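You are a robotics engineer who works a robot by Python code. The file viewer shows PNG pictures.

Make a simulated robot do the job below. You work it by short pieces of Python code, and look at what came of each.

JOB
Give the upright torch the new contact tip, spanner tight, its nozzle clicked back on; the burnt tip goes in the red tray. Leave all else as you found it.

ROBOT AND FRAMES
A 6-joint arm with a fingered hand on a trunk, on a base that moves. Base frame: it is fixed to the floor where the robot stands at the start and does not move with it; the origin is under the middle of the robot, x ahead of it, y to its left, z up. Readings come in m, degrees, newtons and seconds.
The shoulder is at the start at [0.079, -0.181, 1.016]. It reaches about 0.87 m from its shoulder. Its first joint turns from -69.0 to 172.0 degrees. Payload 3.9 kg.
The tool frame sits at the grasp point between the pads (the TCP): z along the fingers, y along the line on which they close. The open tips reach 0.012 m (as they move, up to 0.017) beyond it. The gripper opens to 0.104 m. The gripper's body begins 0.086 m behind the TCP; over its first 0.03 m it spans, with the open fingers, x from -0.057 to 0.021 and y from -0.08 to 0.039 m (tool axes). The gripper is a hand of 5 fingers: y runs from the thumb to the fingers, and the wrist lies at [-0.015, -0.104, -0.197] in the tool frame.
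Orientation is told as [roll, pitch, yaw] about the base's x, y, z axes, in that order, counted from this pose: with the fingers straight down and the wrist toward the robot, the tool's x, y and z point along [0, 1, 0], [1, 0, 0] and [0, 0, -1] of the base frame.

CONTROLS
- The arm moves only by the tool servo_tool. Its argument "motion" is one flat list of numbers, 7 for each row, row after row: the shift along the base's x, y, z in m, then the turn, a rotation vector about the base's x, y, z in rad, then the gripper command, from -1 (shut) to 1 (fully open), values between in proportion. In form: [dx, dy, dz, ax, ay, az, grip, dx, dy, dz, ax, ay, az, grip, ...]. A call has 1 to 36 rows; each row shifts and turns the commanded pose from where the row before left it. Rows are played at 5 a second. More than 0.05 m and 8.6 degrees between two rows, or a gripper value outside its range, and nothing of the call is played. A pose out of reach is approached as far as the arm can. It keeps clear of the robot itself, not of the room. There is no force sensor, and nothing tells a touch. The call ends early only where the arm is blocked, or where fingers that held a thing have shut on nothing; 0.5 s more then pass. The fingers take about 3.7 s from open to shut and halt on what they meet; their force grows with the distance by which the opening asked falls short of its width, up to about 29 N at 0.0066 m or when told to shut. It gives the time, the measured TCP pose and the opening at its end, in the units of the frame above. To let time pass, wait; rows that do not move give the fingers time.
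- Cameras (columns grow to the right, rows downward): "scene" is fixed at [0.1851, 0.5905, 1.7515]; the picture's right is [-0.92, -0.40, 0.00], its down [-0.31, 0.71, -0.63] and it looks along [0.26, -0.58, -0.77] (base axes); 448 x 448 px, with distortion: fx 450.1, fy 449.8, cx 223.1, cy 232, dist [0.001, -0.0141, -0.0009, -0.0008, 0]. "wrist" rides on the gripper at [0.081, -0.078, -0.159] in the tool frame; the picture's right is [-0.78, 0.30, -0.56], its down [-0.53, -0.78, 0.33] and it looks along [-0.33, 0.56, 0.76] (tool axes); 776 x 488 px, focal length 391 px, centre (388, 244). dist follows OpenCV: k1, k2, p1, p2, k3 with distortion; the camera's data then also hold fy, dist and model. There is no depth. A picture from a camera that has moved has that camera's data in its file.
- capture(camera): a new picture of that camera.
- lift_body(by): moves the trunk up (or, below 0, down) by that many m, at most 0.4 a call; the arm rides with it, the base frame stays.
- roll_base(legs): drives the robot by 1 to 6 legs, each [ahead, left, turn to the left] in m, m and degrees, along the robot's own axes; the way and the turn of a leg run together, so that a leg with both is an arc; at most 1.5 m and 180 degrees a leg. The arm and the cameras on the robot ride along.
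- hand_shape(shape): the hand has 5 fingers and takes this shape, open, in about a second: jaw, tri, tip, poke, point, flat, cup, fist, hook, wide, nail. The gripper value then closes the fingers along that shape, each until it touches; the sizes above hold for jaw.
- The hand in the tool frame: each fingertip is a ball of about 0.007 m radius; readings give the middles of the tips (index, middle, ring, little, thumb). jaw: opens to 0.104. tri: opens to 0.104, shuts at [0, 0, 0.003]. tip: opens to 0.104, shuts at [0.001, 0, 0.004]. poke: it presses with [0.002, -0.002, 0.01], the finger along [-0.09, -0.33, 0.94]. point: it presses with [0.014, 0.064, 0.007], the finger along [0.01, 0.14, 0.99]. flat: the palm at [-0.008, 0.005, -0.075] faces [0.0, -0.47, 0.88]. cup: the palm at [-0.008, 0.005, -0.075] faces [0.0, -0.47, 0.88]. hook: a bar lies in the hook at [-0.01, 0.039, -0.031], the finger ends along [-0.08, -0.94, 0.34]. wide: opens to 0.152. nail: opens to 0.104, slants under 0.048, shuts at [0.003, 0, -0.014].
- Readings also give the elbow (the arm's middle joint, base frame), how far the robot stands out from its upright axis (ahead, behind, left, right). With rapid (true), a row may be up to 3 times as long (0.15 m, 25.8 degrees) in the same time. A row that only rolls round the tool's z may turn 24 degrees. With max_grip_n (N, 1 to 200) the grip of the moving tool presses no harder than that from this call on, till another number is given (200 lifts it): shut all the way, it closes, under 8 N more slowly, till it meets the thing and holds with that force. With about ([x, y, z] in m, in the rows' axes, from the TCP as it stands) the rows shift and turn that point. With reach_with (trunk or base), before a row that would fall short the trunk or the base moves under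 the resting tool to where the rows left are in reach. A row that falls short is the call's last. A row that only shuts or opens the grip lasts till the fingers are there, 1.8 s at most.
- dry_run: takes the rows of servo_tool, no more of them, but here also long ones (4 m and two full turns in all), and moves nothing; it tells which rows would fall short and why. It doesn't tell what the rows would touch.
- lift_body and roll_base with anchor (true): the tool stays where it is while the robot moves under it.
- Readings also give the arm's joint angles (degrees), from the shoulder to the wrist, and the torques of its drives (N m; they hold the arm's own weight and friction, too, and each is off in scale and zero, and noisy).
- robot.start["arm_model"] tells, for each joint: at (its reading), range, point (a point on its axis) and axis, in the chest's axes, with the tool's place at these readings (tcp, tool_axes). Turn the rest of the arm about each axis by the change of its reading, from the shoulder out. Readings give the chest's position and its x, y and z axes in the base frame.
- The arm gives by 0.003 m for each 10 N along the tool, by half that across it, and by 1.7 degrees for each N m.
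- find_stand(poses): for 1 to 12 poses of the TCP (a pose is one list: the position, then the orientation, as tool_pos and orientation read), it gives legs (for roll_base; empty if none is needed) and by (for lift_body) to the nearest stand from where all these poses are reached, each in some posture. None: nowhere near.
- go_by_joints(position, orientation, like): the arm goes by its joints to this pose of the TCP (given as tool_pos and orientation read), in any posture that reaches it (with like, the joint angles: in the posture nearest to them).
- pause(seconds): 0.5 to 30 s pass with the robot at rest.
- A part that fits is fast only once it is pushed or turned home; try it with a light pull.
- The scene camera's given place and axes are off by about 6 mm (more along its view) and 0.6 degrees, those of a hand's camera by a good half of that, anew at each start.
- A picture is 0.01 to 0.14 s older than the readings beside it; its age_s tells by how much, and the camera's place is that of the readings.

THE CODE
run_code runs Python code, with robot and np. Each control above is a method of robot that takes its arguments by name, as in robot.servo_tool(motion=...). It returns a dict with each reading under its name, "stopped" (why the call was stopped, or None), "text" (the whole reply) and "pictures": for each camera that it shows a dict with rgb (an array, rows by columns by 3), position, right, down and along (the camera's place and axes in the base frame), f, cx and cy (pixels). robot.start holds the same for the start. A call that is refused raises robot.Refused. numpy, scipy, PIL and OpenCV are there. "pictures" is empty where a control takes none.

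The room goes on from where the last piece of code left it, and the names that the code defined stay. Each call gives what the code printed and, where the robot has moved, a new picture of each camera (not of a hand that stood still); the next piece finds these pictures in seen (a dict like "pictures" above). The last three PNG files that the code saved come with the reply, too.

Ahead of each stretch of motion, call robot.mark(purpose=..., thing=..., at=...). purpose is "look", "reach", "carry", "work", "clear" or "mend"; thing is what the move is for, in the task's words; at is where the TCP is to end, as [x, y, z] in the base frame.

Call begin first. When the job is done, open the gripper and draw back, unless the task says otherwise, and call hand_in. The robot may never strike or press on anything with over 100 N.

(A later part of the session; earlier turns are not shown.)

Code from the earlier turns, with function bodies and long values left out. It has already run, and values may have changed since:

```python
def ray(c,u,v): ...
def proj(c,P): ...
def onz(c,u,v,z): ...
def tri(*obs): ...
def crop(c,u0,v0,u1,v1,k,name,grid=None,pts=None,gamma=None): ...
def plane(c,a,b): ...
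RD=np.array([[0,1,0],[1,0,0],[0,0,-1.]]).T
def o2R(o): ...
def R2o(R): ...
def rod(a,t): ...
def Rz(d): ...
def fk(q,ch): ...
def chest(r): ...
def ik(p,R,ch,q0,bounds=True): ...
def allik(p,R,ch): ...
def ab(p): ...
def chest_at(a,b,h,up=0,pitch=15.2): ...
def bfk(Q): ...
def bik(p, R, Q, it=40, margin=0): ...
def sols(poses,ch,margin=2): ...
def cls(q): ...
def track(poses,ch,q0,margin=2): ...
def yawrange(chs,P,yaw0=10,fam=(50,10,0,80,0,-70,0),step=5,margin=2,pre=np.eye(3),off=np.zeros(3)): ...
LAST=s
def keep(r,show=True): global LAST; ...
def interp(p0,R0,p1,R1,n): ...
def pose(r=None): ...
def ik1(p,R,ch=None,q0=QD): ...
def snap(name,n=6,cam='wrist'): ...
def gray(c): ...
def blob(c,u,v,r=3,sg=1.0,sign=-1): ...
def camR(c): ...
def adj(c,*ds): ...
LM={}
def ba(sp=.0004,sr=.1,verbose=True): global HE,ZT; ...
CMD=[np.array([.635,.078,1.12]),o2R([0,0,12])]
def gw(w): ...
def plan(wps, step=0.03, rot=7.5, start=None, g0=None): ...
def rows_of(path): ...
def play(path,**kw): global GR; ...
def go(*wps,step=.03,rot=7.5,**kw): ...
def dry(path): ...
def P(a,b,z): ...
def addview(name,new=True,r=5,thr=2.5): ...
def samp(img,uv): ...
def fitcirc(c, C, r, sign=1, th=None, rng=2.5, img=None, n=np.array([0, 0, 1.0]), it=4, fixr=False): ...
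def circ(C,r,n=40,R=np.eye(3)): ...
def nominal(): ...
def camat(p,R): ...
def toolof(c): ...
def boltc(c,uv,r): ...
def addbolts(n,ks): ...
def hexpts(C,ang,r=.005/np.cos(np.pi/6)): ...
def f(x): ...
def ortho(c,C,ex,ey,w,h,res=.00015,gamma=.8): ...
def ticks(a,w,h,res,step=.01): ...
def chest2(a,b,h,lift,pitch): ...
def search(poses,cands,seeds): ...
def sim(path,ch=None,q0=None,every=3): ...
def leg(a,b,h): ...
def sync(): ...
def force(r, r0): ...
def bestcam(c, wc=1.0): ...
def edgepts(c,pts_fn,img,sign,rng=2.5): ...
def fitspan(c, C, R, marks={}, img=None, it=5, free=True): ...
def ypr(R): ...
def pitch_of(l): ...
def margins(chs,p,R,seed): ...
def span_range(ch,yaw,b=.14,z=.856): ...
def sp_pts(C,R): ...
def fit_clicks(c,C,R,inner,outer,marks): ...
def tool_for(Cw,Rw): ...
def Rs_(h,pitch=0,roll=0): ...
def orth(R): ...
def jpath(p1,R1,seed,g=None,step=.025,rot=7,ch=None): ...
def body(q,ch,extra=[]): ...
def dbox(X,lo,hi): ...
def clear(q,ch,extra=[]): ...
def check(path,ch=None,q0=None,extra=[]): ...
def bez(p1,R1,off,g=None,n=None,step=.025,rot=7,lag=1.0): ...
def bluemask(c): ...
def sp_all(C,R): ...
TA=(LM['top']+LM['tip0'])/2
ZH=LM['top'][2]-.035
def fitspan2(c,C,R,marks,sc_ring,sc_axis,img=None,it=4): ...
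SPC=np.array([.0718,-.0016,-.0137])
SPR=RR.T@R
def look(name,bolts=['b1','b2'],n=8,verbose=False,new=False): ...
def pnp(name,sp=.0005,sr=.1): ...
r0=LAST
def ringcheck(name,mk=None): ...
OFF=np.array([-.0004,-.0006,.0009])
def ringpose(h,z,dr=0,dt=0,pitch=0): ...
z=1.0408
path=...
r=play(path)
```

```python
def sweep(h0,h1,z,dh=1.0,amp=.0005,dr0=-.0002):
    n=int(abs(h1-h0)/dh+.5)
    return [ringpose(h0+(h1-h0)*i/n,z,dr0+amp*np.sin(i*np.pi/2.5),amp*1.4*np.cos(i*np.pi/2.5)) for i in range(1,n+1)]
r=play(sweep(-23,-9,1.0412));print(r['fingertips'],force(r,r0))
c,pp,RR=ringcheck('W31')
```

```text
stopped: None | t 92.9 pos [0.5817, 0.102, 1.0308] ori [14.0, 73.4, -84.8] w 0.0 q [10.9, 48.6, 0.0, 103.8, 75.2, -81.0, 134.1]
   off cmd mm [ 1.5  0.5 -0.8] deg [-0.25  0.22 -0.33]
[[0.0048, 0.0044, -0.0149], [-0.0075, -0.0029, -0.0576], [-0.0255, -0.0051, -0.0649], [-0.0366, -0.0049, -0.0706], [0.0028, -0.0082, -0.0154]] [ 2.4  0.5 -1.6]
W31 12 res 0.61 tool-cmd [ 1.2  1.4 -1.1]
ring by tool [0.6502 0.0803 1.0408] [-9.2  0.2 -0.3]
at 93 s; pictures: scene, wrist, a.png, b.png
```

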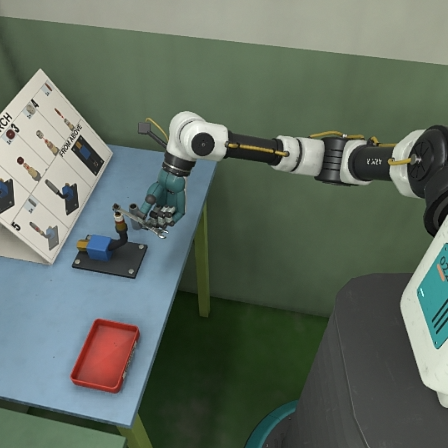

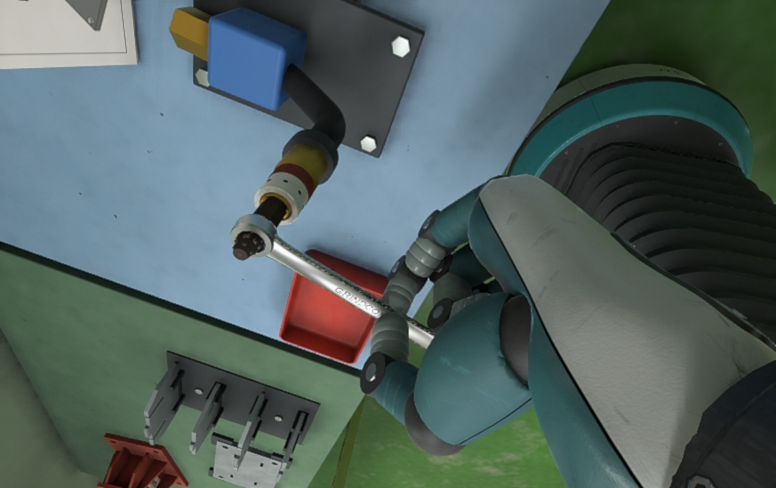

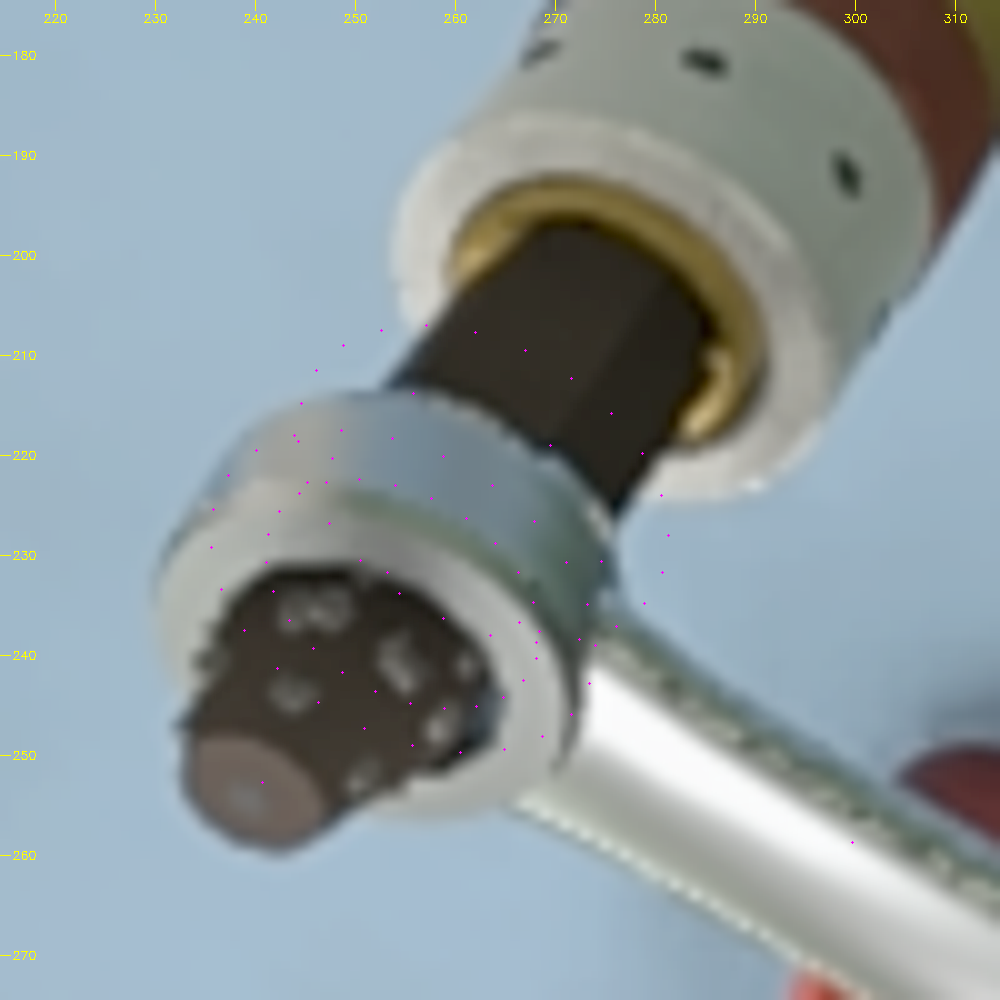

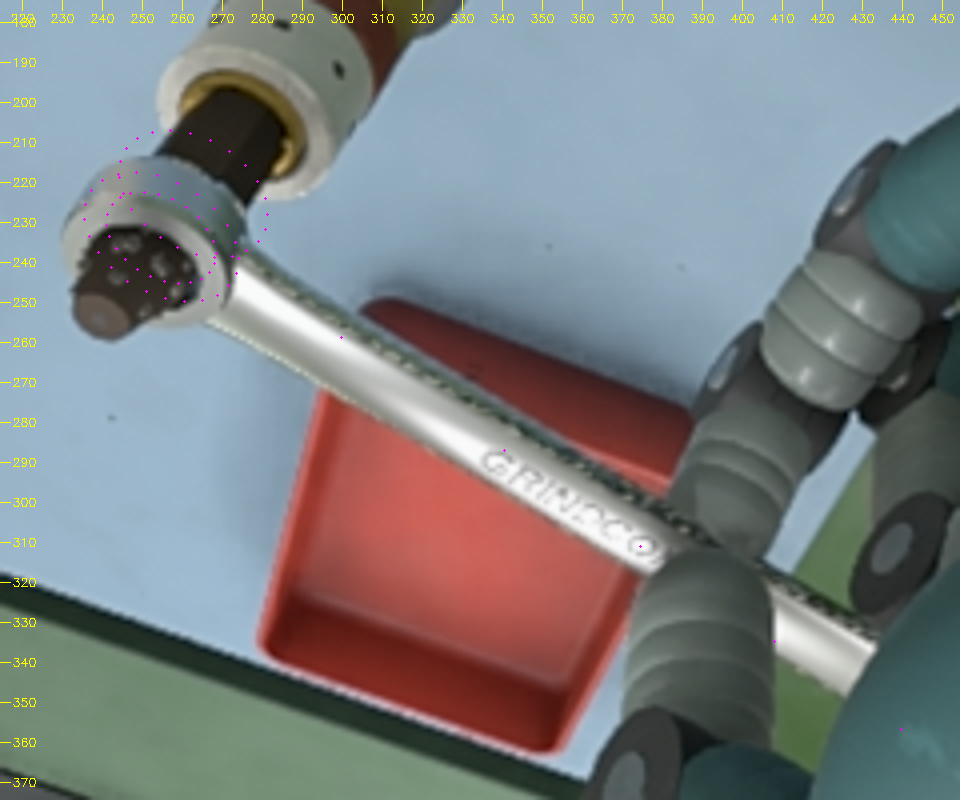

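```python
PINCH=np.array([-.069,0,-.004])
def ringpose2(h,z,dr=0,dt=0,pre=0):
    # spanner level with ring top at z; hand pitched by pre about the pinch to press the ring down
    R=Rs_(h);pin=np.array([TA[0],TA[1],z])+OFF+R@(PINCH+[dr,0,0])
    R2=Rs_(h+np.degrees(dt/.069),pre)
    return (*tool_for(pin-R2@PINCH,R2),-1.0)
OFF=np.array([-.0008,-.001,.001])
def sweep2(h0,h1,z,pre,dh=1.0,amp=.0004,dr0=0.0):
    n=int(abs(h1-h0)/dh+.5)
    return [ringpose2(h0+(h1-h0)*i/n,z,dr0+amp*np.sin(i*np.pi/2.5),amp*2*np.cos(i*np.pi/2.5),pre) for i in range(1,n+1)]
path=[ringpose2(-8.5,1.042,0,0,2)]+sweep2(-8.5,11.5,1.0425,4)
check(path)
r=play(path);print(r['fingertips'],force(r,r0))
c,pp,RR=ringcheck('W32')
```

```text
rows 21 ik 0.0003 margin [78. 68. 42. 82. 12. 39.] {'torch': 0.046, 'block': 0.117, 'noz': 0.117, 'tray': 0.199, 'table': 0.132, 'wall': 0.255, 'board': 0.268}
stopped: None | t 97.6 pos [0.577, 0.0773, 1.0321] ori [0.0, 74.5, -76.7] w 0.0 q [25.9, 44.4, 0.0, 83.6, 80.7, -103.2, 107.6]
   off cmd mm [ 0.6  2.1 -1.1] deg [0.24 0.21 0.06]
[[0.0048, 0.0042, -0.0154], [-0.0075, -0.0029, -0.0576], [-0.0255, -0.0051, -0.0649], [-0.0366, -0.0049, -0.0706], [0.0028, -0.0082, -0.0154]] [ 2.8  0.3 -3.8]
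W32 b1 no
W32 8 res 0.39 tool-cmd [ 0.9  1.9 -1.5]
ring by tool [0.6501 0.0808 1.0369] [12.   4.2  0.1]
at 98 s; pictures: scene, wrist, a.png, b.png
```

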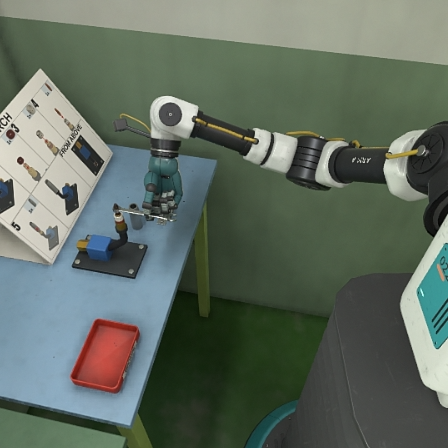

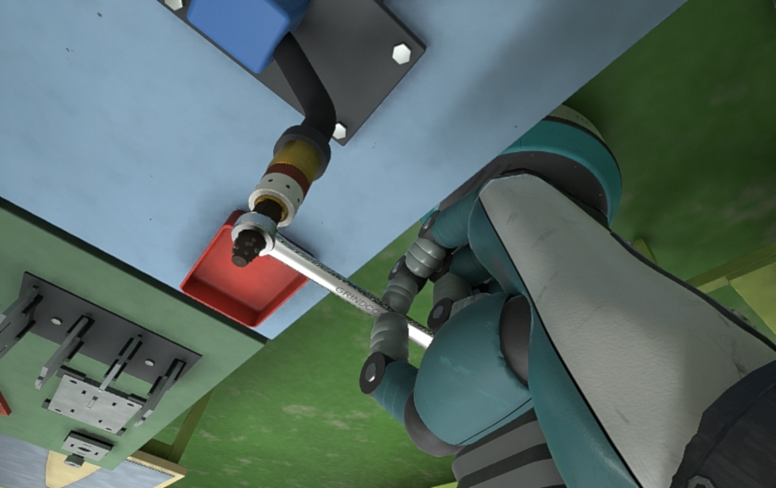

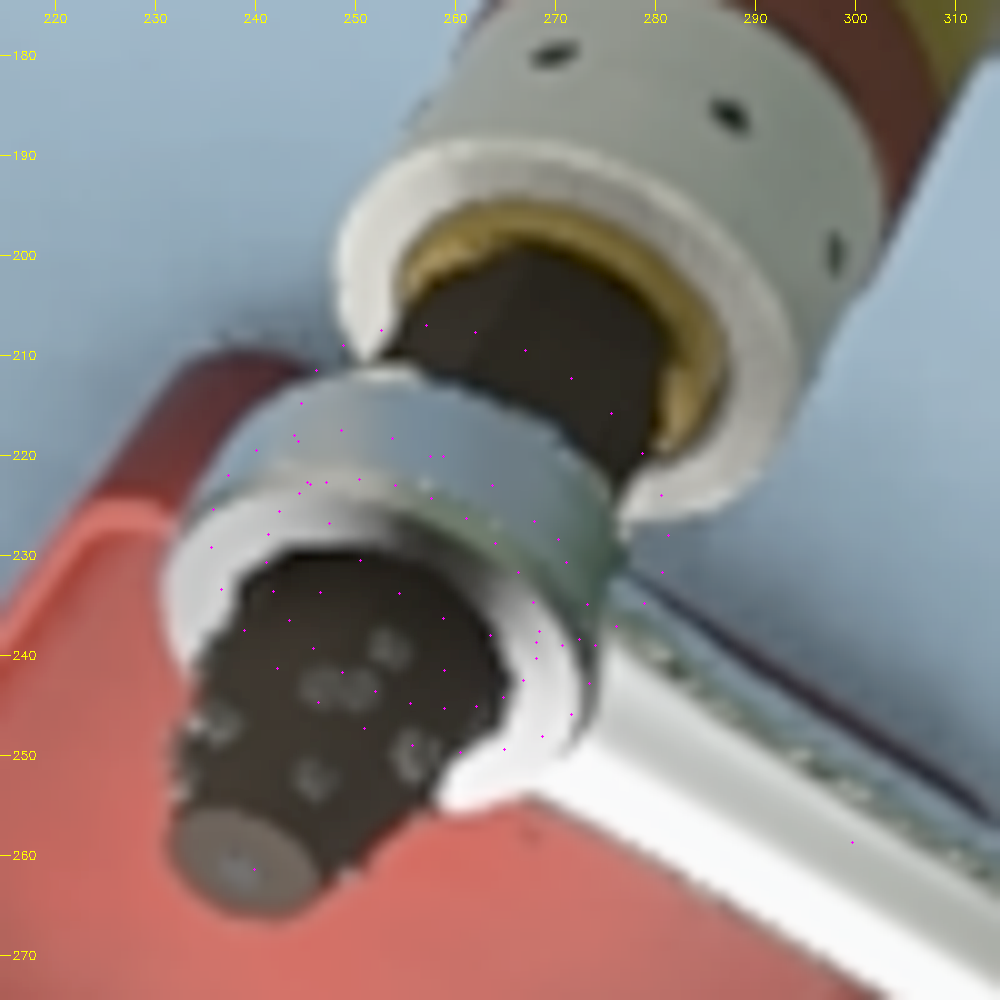

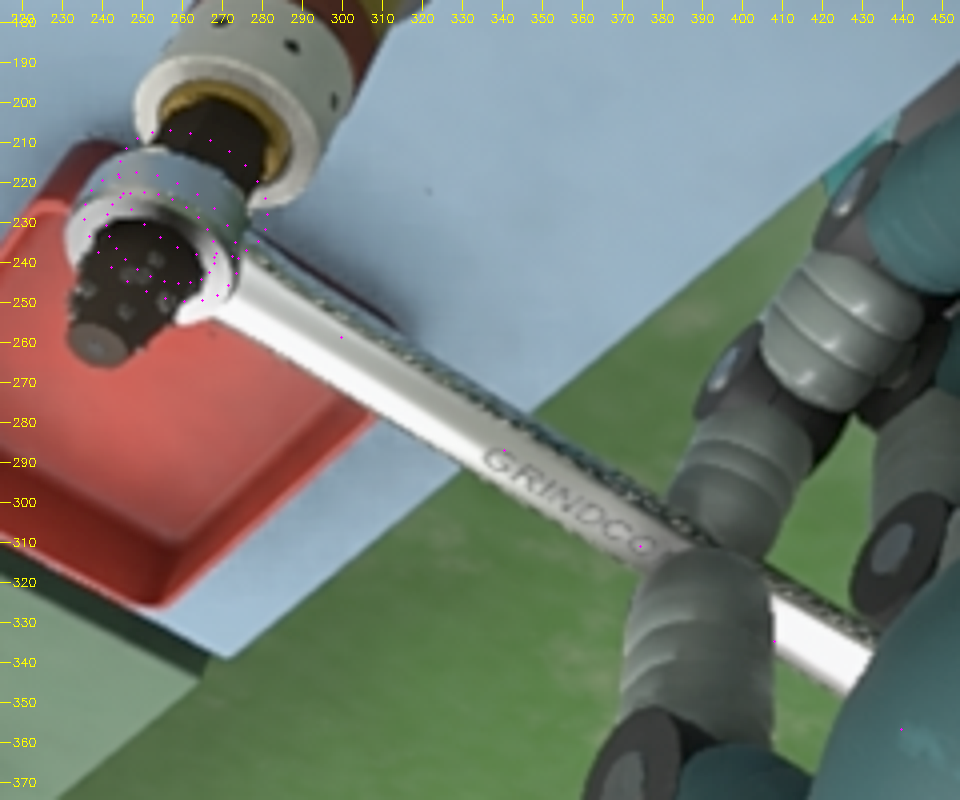

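```python
OFF=np.array([-.0008,-.0016,.0013])
r=play([ringpose2(11.3,z,0,0,3.3) for z in np.linspace(1.0415,1.0335,6)]);print(r['fingertips'],force(r,r0))
def ringcheck(name,ang=11.3,bolts=['b2']):
    c,pp,RR=look(name,bolts);C=pp+RR@SPC;R=RR@SPR;print('ring by tool',C,ypr(R))
    u,v=proj(c,[*TA[:2],ZH+.013])
    crop(c,u-50,v-50,u+50,v+50,10,'a.png',grid=10,gamma=.6,pts=proj(c,np.r_[[LM['tip0']],hexpts([*TA[:2],ZH],ang,.0056)]))
    crop(c,215,175,455,375,4,'b.png',grid=10,gamma=.8,pts=proj(c,sp_all(C,R)))
    return c,pp,RR
c,pp,RR=ringcheck('W33')
```

```text
stopped: None | t 98.9 pos [0.5768, 0.0761, 1.0236] ori [3.2, 74.4, -74.6] w 0.0 q [24.6, 44.4, 0.0, 83.7, 80.3, -101.1, 107.0]
   off cmd mm [ 0.2  1.2 -0.9] deg [ 0.22  0.03 -0.05]
[[0.0048, 0.0042, -0.0154], [-0.0075, -0.0029, -0.0576], [-0.0255, -0.0051, -0.0649], [-0.0366, -0.0049, -0.0706], [0.0028, -0.0082, -0.0154]] [ 0.5  0.1 -2. ]
W33 8 res 0.3 tool-cmd [ 0.8  1.6 -0.8]
ring by tool [0.6501 0.0795 1.03  ] [11.5  3.3  0.2]
at 99 s; pictures: scene, wrist, a.png, b.png
```

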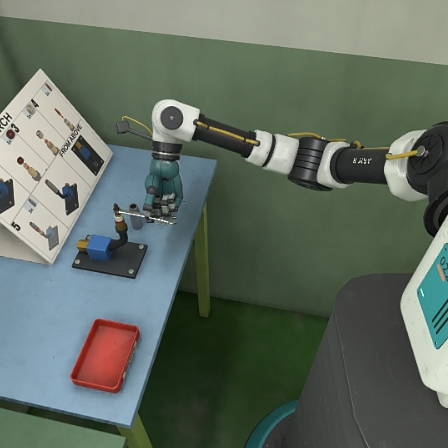

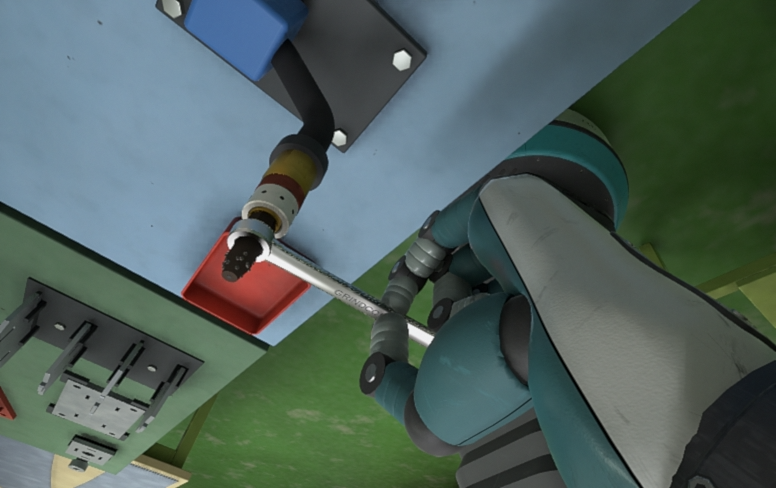

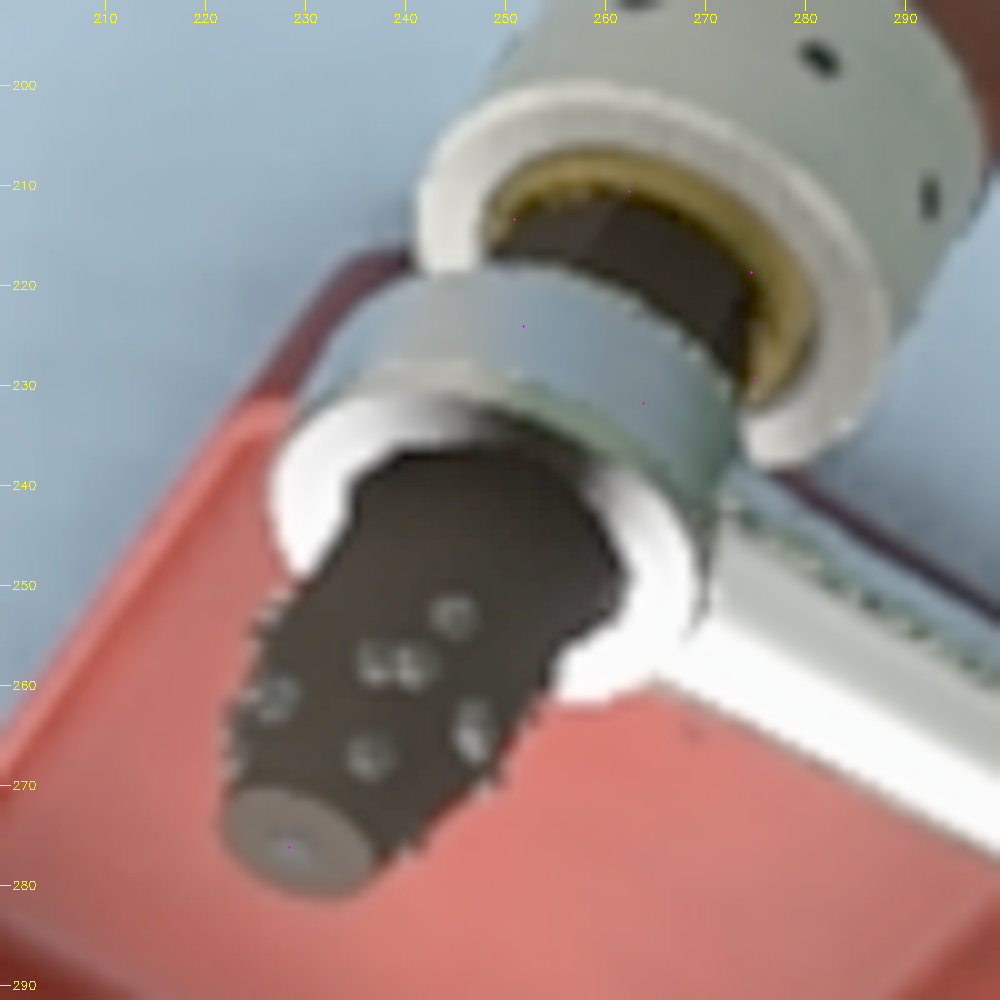

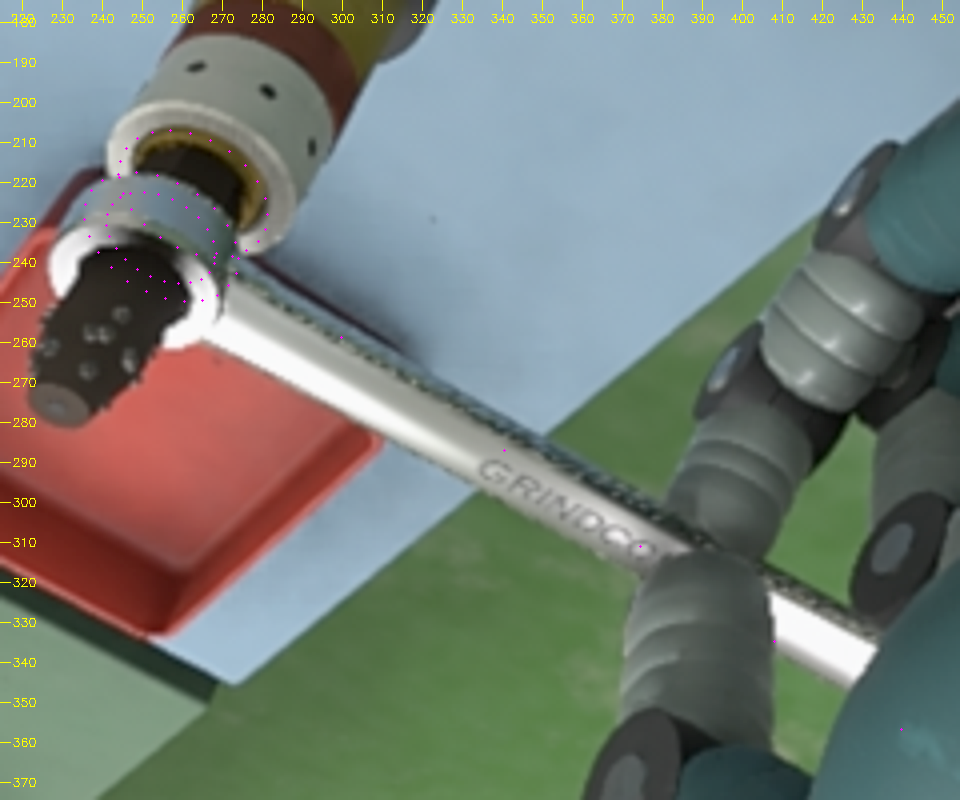

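```python
def turnpose(h,hh,z,pre):
    pin=np.array([TA[0],TA[1],z])+OFF+Rs_(h)@PINCH;R2=Rs_(hh,pre)
    return (*tool_for(pin-R2@PINCH,R2),-1.0)
for hh in [20,23,26]:
    check([turnpose(h,11.3+(h-11.3)/(38-11.3)*(hh-11.3),1.034,3.3) for h in np.linspace(12,38,8)])
path=[turnpose(h,11.3+(h-11.3)*.6,1.034,3.3) for h in np.linspace(13,22,7)]
robot.mark(purpose='work',thing='burnt tip, with the spanner',at=[float(x) for x in path[-1][0]])
r0=LAST
r=play(path);print(r['fingertips'],force(r,r0))
c,pp,RR=ringcheck('W34')
```

```text
rows 8 ik 0.0001 margin [91. 65. 61. 84.  4. 66.] {'torch': 0.045, 'block': 0.108, 'noz': 0.09, 'tray': 0.212, 'table': 0.125, 'wall': 0.225, 'board': 0.245}
rows 8 ik 0.0001 margin [91. 63. 61. 84.  2. 66.] {'torch': 0.045, 'block': 0.107, 'noz': 0.089, 'tray': 0.212, 'table': 0.125, 'wall': 0.225, 'board': 0.24}
rows 8 ik 0.0248 margin [91. 62. 59. 84.  1. 66.] {'torch': 0.042, 'block': 0.102, 'noz': 0.085, 'tray': 0.212, 'table': 0.125, 'wall': 0.226, 'board': 0.235}
stopped: None | t 100.6 pos [0.578, 0.0691, 1.0259] ori [3.4, 74.4, -67.8] w 0.0 q [30.1, 42.3, 0.0, 76.3, 77.6, -107.5, 98.0]
   off cmd mm [-1.1  7.2  0.9] deg [0.23 0.01 0.13]
[[0.0049, 0.0037, -0.0143], [-0.0075, -0.0029, -0.0576], [-0.0255, -0.0051, -0.0649], [-0.0366, -0.0049, -0.0706], [0.0033, -0.0099, -0.0144]] [-2.6  8.5  2.8]
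W34 8 res 0.63 tool-cmd [-0.6  7.4  0.3]
ring by tool [0.6505 0.0804 1.0315] [17.7  3.4  0.1]
at 101 s; pictures: scene, wrist, a.png, b.png
```

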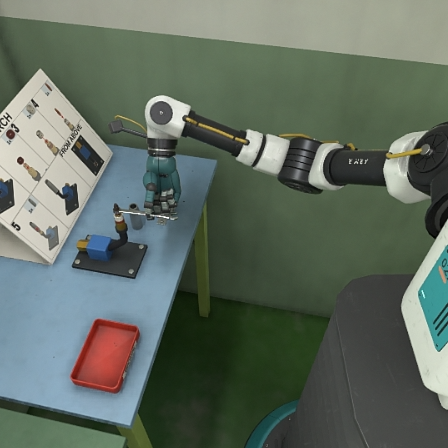

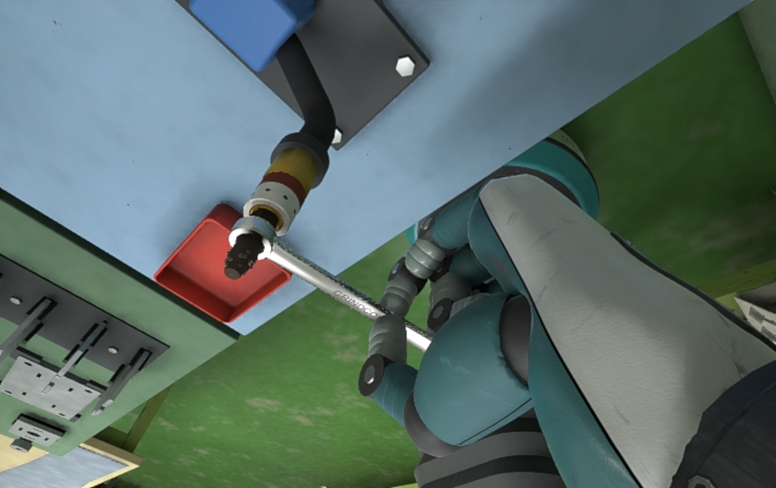

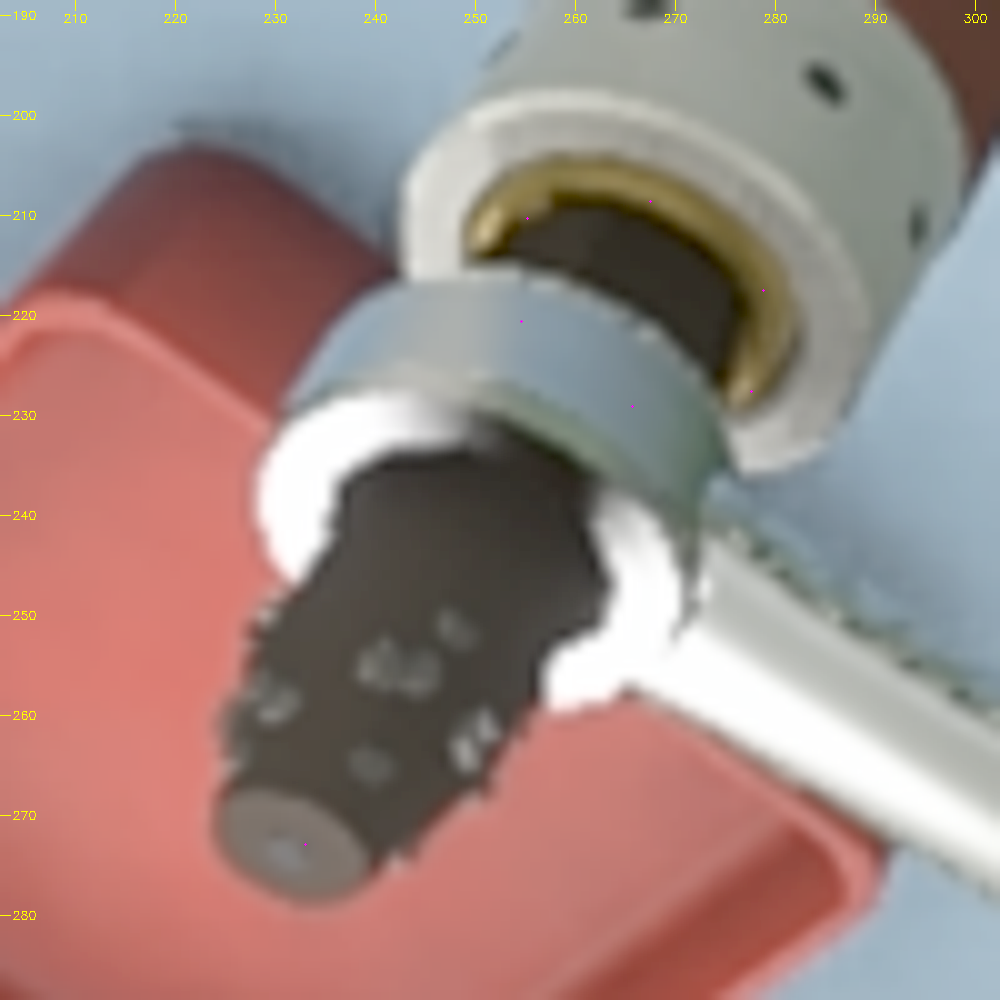

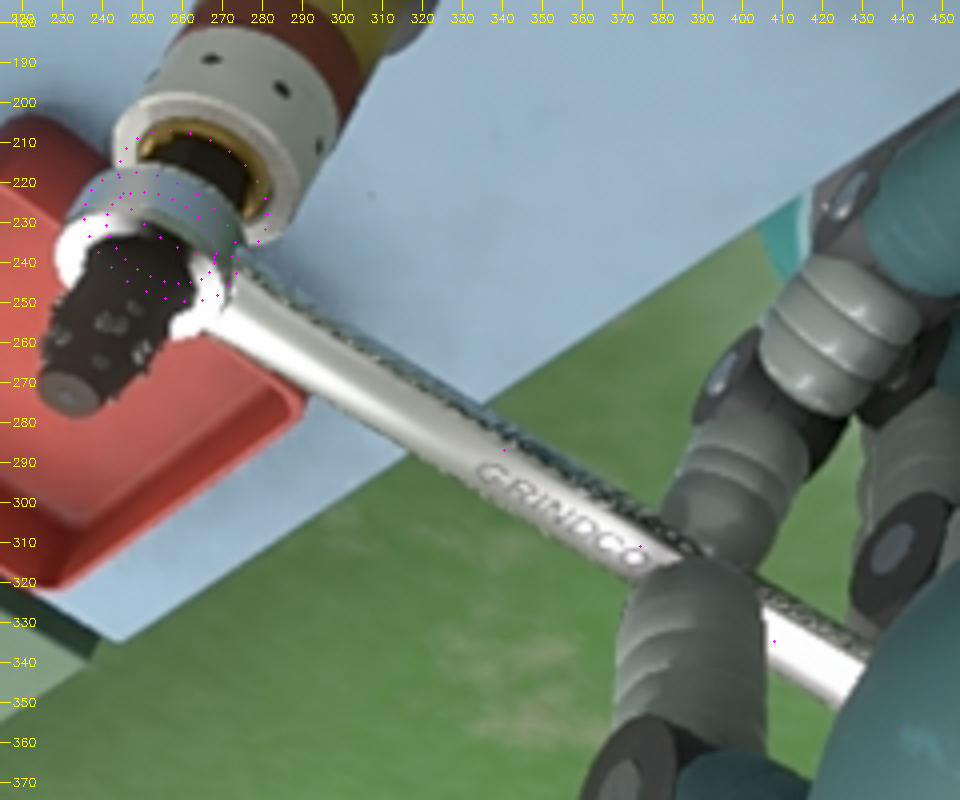

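```python
path=[turnpose(h,17.7+(h-22)*.2,1.0335,3.3) for h in np.linspace(22.5,28,5)]
r=play(path,max_grip_n=200);print(r['fingertips'],force(r,r0))
c,pp,RR=ringcheck('W35',bolts=['b2'])
```

```text
stopped: None | t 101.7 pos [0.5797, 0.0638, 1.0256] ori [3.5, 74.4, -66.5] w 0.0 q [31.5, 42.0, 0.0, 73.9, 76.6, -108.8, 95.4]
   off cmd mm [-2.2  8.5  1.1] deg [ 0.24 -0.01  0.16]
[[0.0037, 0.0029, -0.0142], [-0.0075, -0.0029, -0.0576], [-0.0255, -0.0051, -0.0649], [-0.0366, -0.0049, -0.0706], [0.0025, -0.0091, -0.0131]] [-4.4 11.5  2.8]
W35 9 res 0.39 tool-cmd [-2.2  8.9  0.9]
ring by tool [0.6515 0.0768 1.0318] [19.   3.1  0.1]
at 102 s; pictures: scene, wrist, a.png, b.png
```

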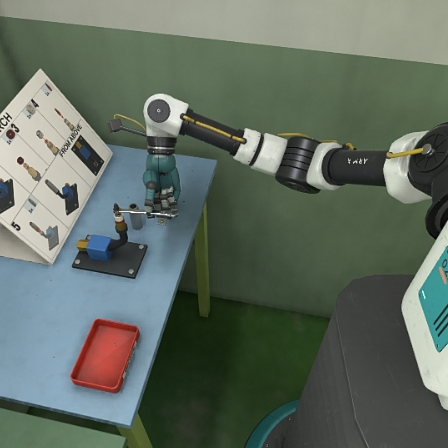

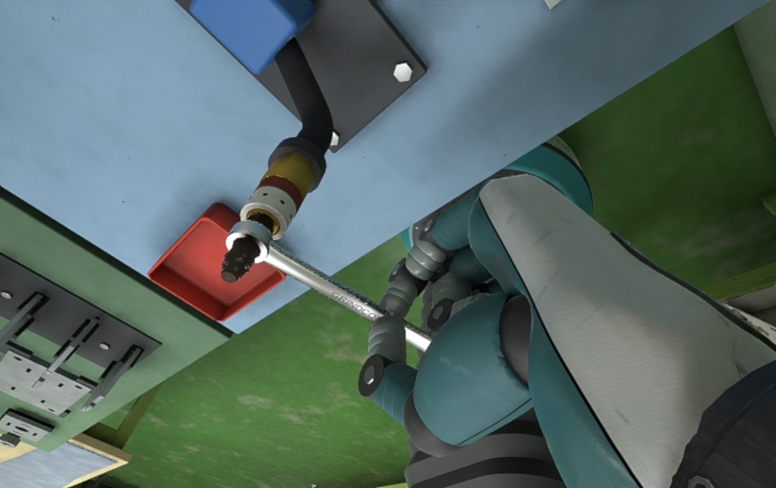

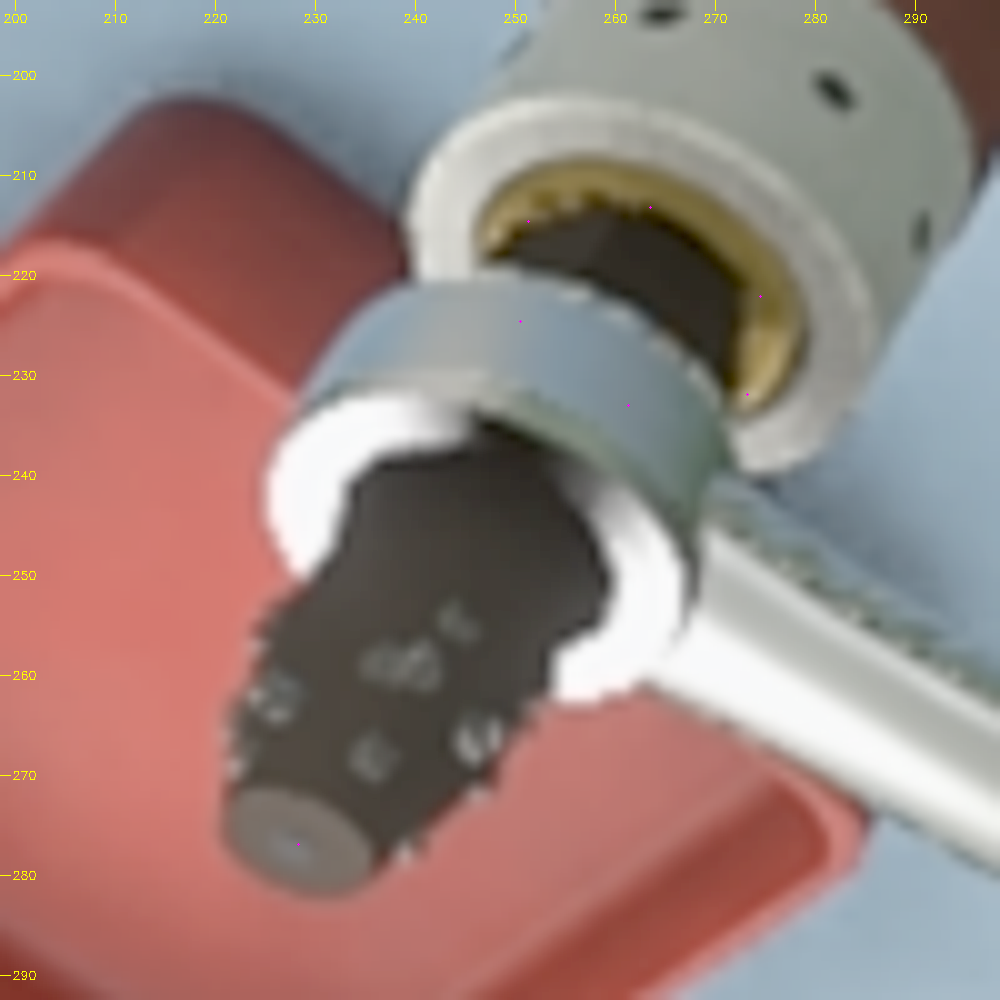

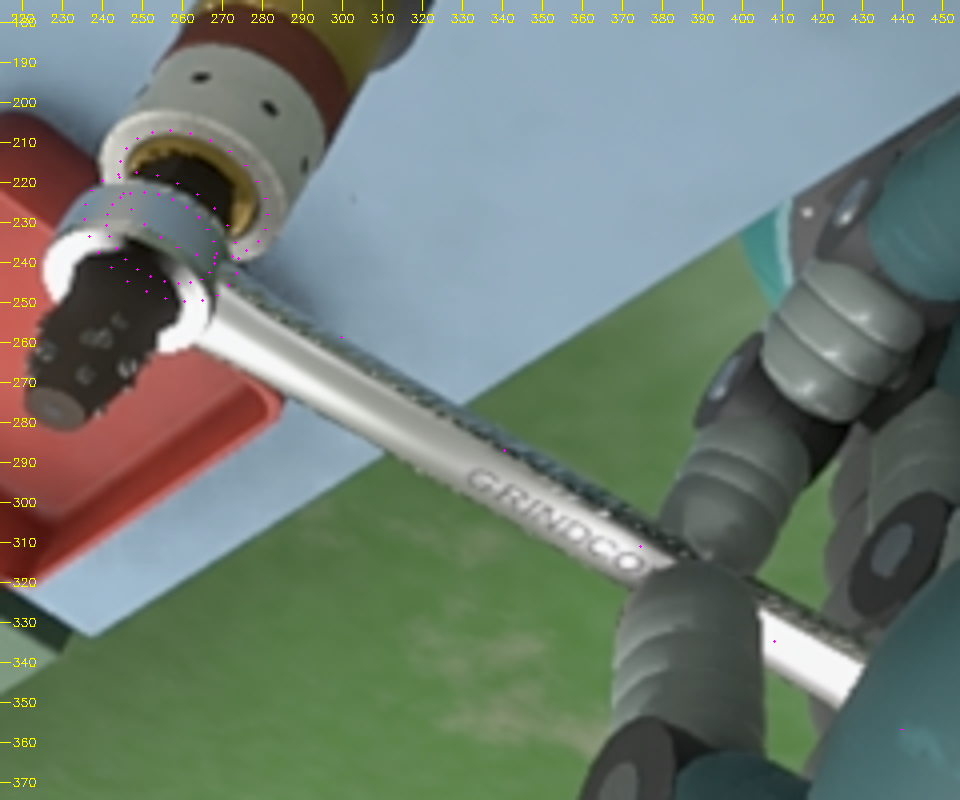

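```python
path=[turnpose(h,19+(h-28)*.25,1.0335,3.3) for h in np.linspace(30,40,6)]
r=play(path);print(r['fingertips'],force(r,r0))
c,pp,RR=ringcheck('W36',bolts=[])
```

```text
stopped: None | t 103.4 pos [0.5895, 0.0474, 1.025] ori [3.6, 74.4, -62.9] w 0.0 q [37.0, 40.6, 0.0, 65.4, 72.2, -112.3, 87.4]
   off cmd mm [0.  4.5 0.5] deg [ 0.26 -0.02  0.56]
[[0.0037, 0.0029, -0.0142], [-0.0075, -0.0029, -0.0576], [-0.0255, -0.0051, -0.0649], [-0.0366, -0.0049, -0.0706], [0.0025, -0.0091, -0.0131]] [-2.8  4.1  0.7]
W36 6 res 0.61 tool-cmd [-0.8  3.8 -0.7]
ring by tool [0.6595 0.0638 1.0301] [22.5  3.3  0.1]
at 103 s; pictures: scene, wrist, a.png, b.png
```

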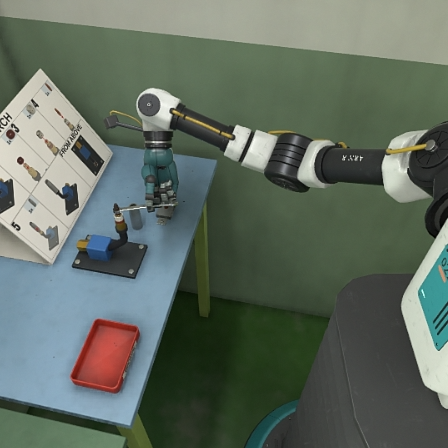

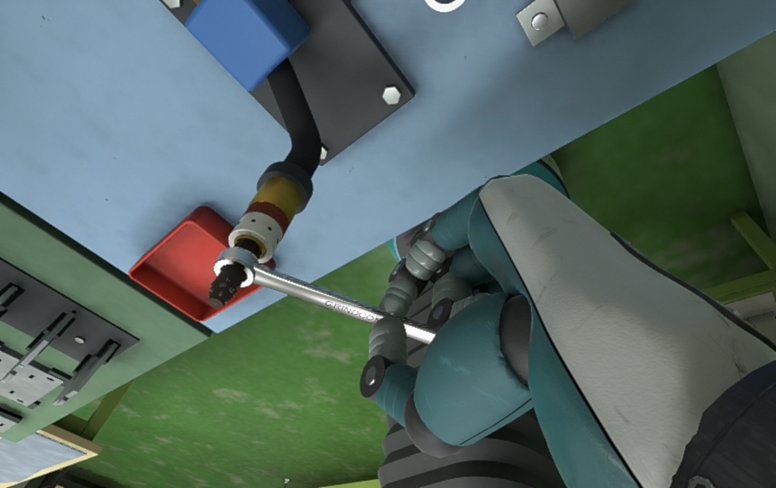

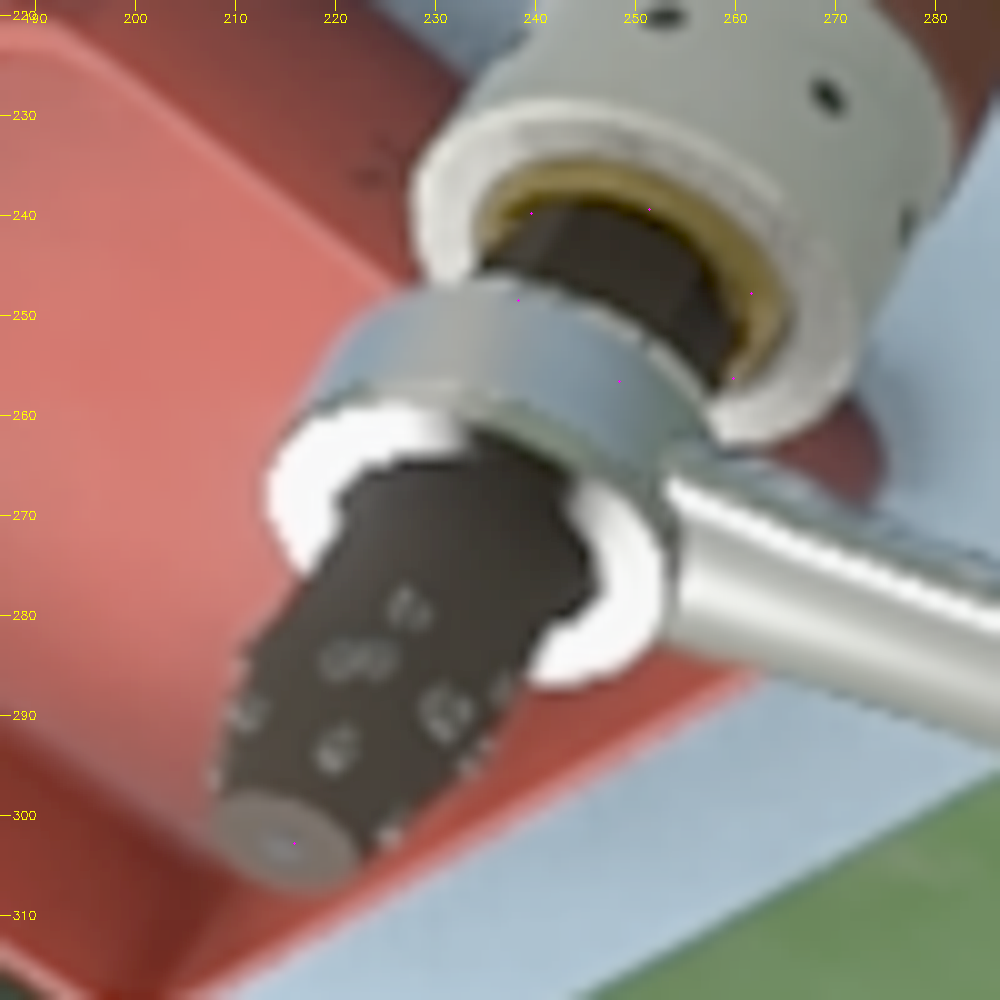

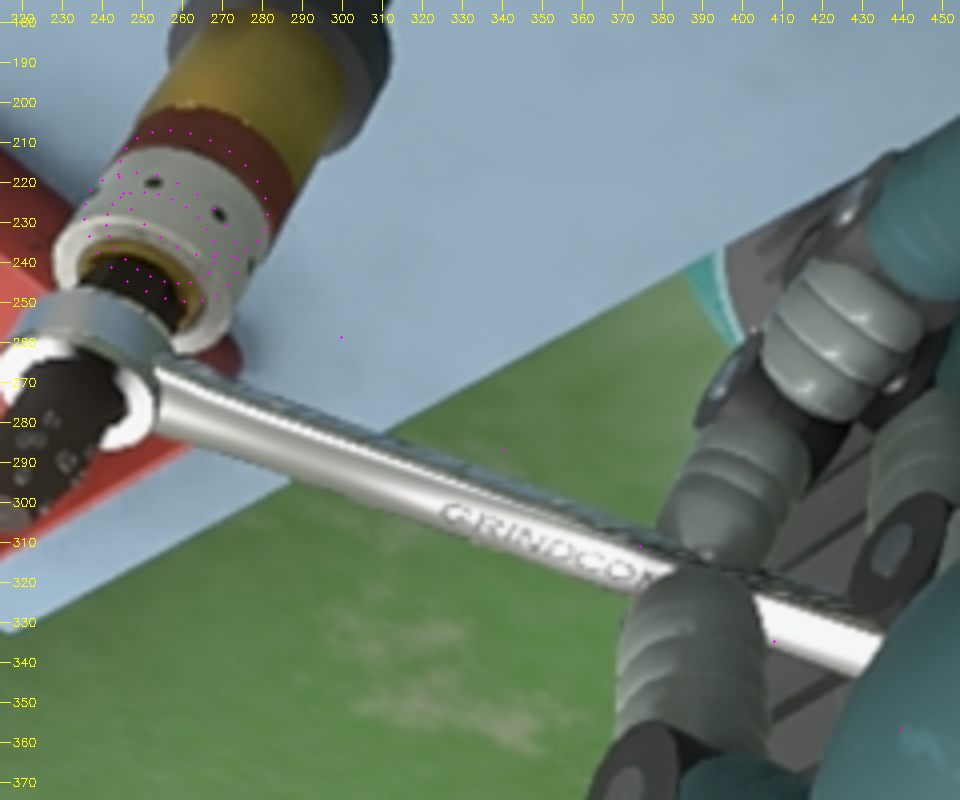

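```python
path=[turnpose(h,22+(h-40)*.2,1.0338,3.3) for h in np.linspace(42,47.5,4)];check(path)
r=play(path);print(r['fingertips'],force(r,r0))
c,pp,RR=ringcheck('W37',bolts=[])
crop(c,180,230,460,390,4,'b.png',grid=10,gamma=.8)
ch=chest(LAST)
for b in [.17,.19,.21]:
    for h in [14,22,30]:
        print('across',b,h,*ik1(P(.607,b,.881),o2R([0,0,h-90]),ch,[50,0,0,50,-30,-90,90]))
for h in [85,95,102]:
    for pit in [0,12]:
        print('inside',h,pit,*ik1(P(.605,.17,.872),Rs_(h,pit)@Rz(-90)@RD,ch,[30,0,0,70,0,-60,0]))
```

```text
rows 4 ik 0.0 margin [105.  62.  56.  93.   1.  87.] {'torch': 0.045, 'block': 0.105, 'noz': 0.081, 'tray': 0.239, 'table': 0.125, 'wall': 0.216, 'board': 0.234}
stopped: None | t 104.4 pos [0.5933, 0.0406, 1.0237] ori [2.8, 74.2, -61.6] w 0.0 q [41.1, 39.2, 0.0, 59.3, 68.0, -114.4, 82.0]
   off cmd mm [-2.2  4.4 -1.1] deg [-0.02  0.08  1.13]
[[0.0037, 0.0029, -0.0142], [-0.0075, -0.0029, -0.0576], [-0.0255, -0.0051, -0.0649], [-0.0366, -0.0049, -0.0706], [0.0023, -0.0092, -0.014]] [-6.9  4.5 -0.7]
W37 5 res 0.37 tool-cmd [-2.4  5.1 -0.9]
ring by tool [0.6633 0.061  1.03  ] [24.6  3.5 -0.1]
across 0.17 14 [ 47.  -17.6   0.   28.6 -45.1 -94.4 118.2] 0.0
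across 0.17 22 [ 42.  -18.1   0.   37.1 -48.8 -92.2 108.8] 0.0
across 0.17 30 [ 37.8 -18.6   0.   44.  -51.3 -89.1  99.8] 0.0
across 0.19 14 [ 50.8 -19.    0.   21.  -44.4 -92.9 122.3] 0.0
across 0.19 22 [ 44.6 -19.6   0.   31.7 -48.8 -91.6 112. ] 0.0
across 0.19 30 [ 39.9 -20.    0.   39.5 -51.8 -88.8 102.7] 0.0
across 0.21 14 [ 60.  -20.3   0.    3.  -41.6 -87.2 130.1] 0.0029
across 0.21 22 [ 48.1 -20.9   0.   24.7 -48.3 -90.5 116. ] 0.0002
across 0.21 30 [ 42.5 -21.4   0.   34.2 -52.  -88.3 105.9] 0.0
inside 85 0 [ 20.6 -16.6   0.   73.9 -37.1 -64.6  37.5] 0.0
inside 85 12 [ 24.8 -18.8   0.   64.2 -49.2 -67.7  39.5] 0.0
inside 95 0 [ 19.6 -15.2   0.   77.4 -29.1 -63.1  24.9] 0.0
inside 95 12 [ 22.4 -18.2   0.   69.3 -43.7 -64.   27.1] 0.0
inside 102 0 [ 19.2 -13.9   0.   79.4 -23.  -63.   16.1] 0.0
inside 102 12 [ 21.  -17.6   0.   72.5 -38.8 -62.1  18. ] 0.0
at 104 s; pictures: scene, wrist, a.png, b.png
```

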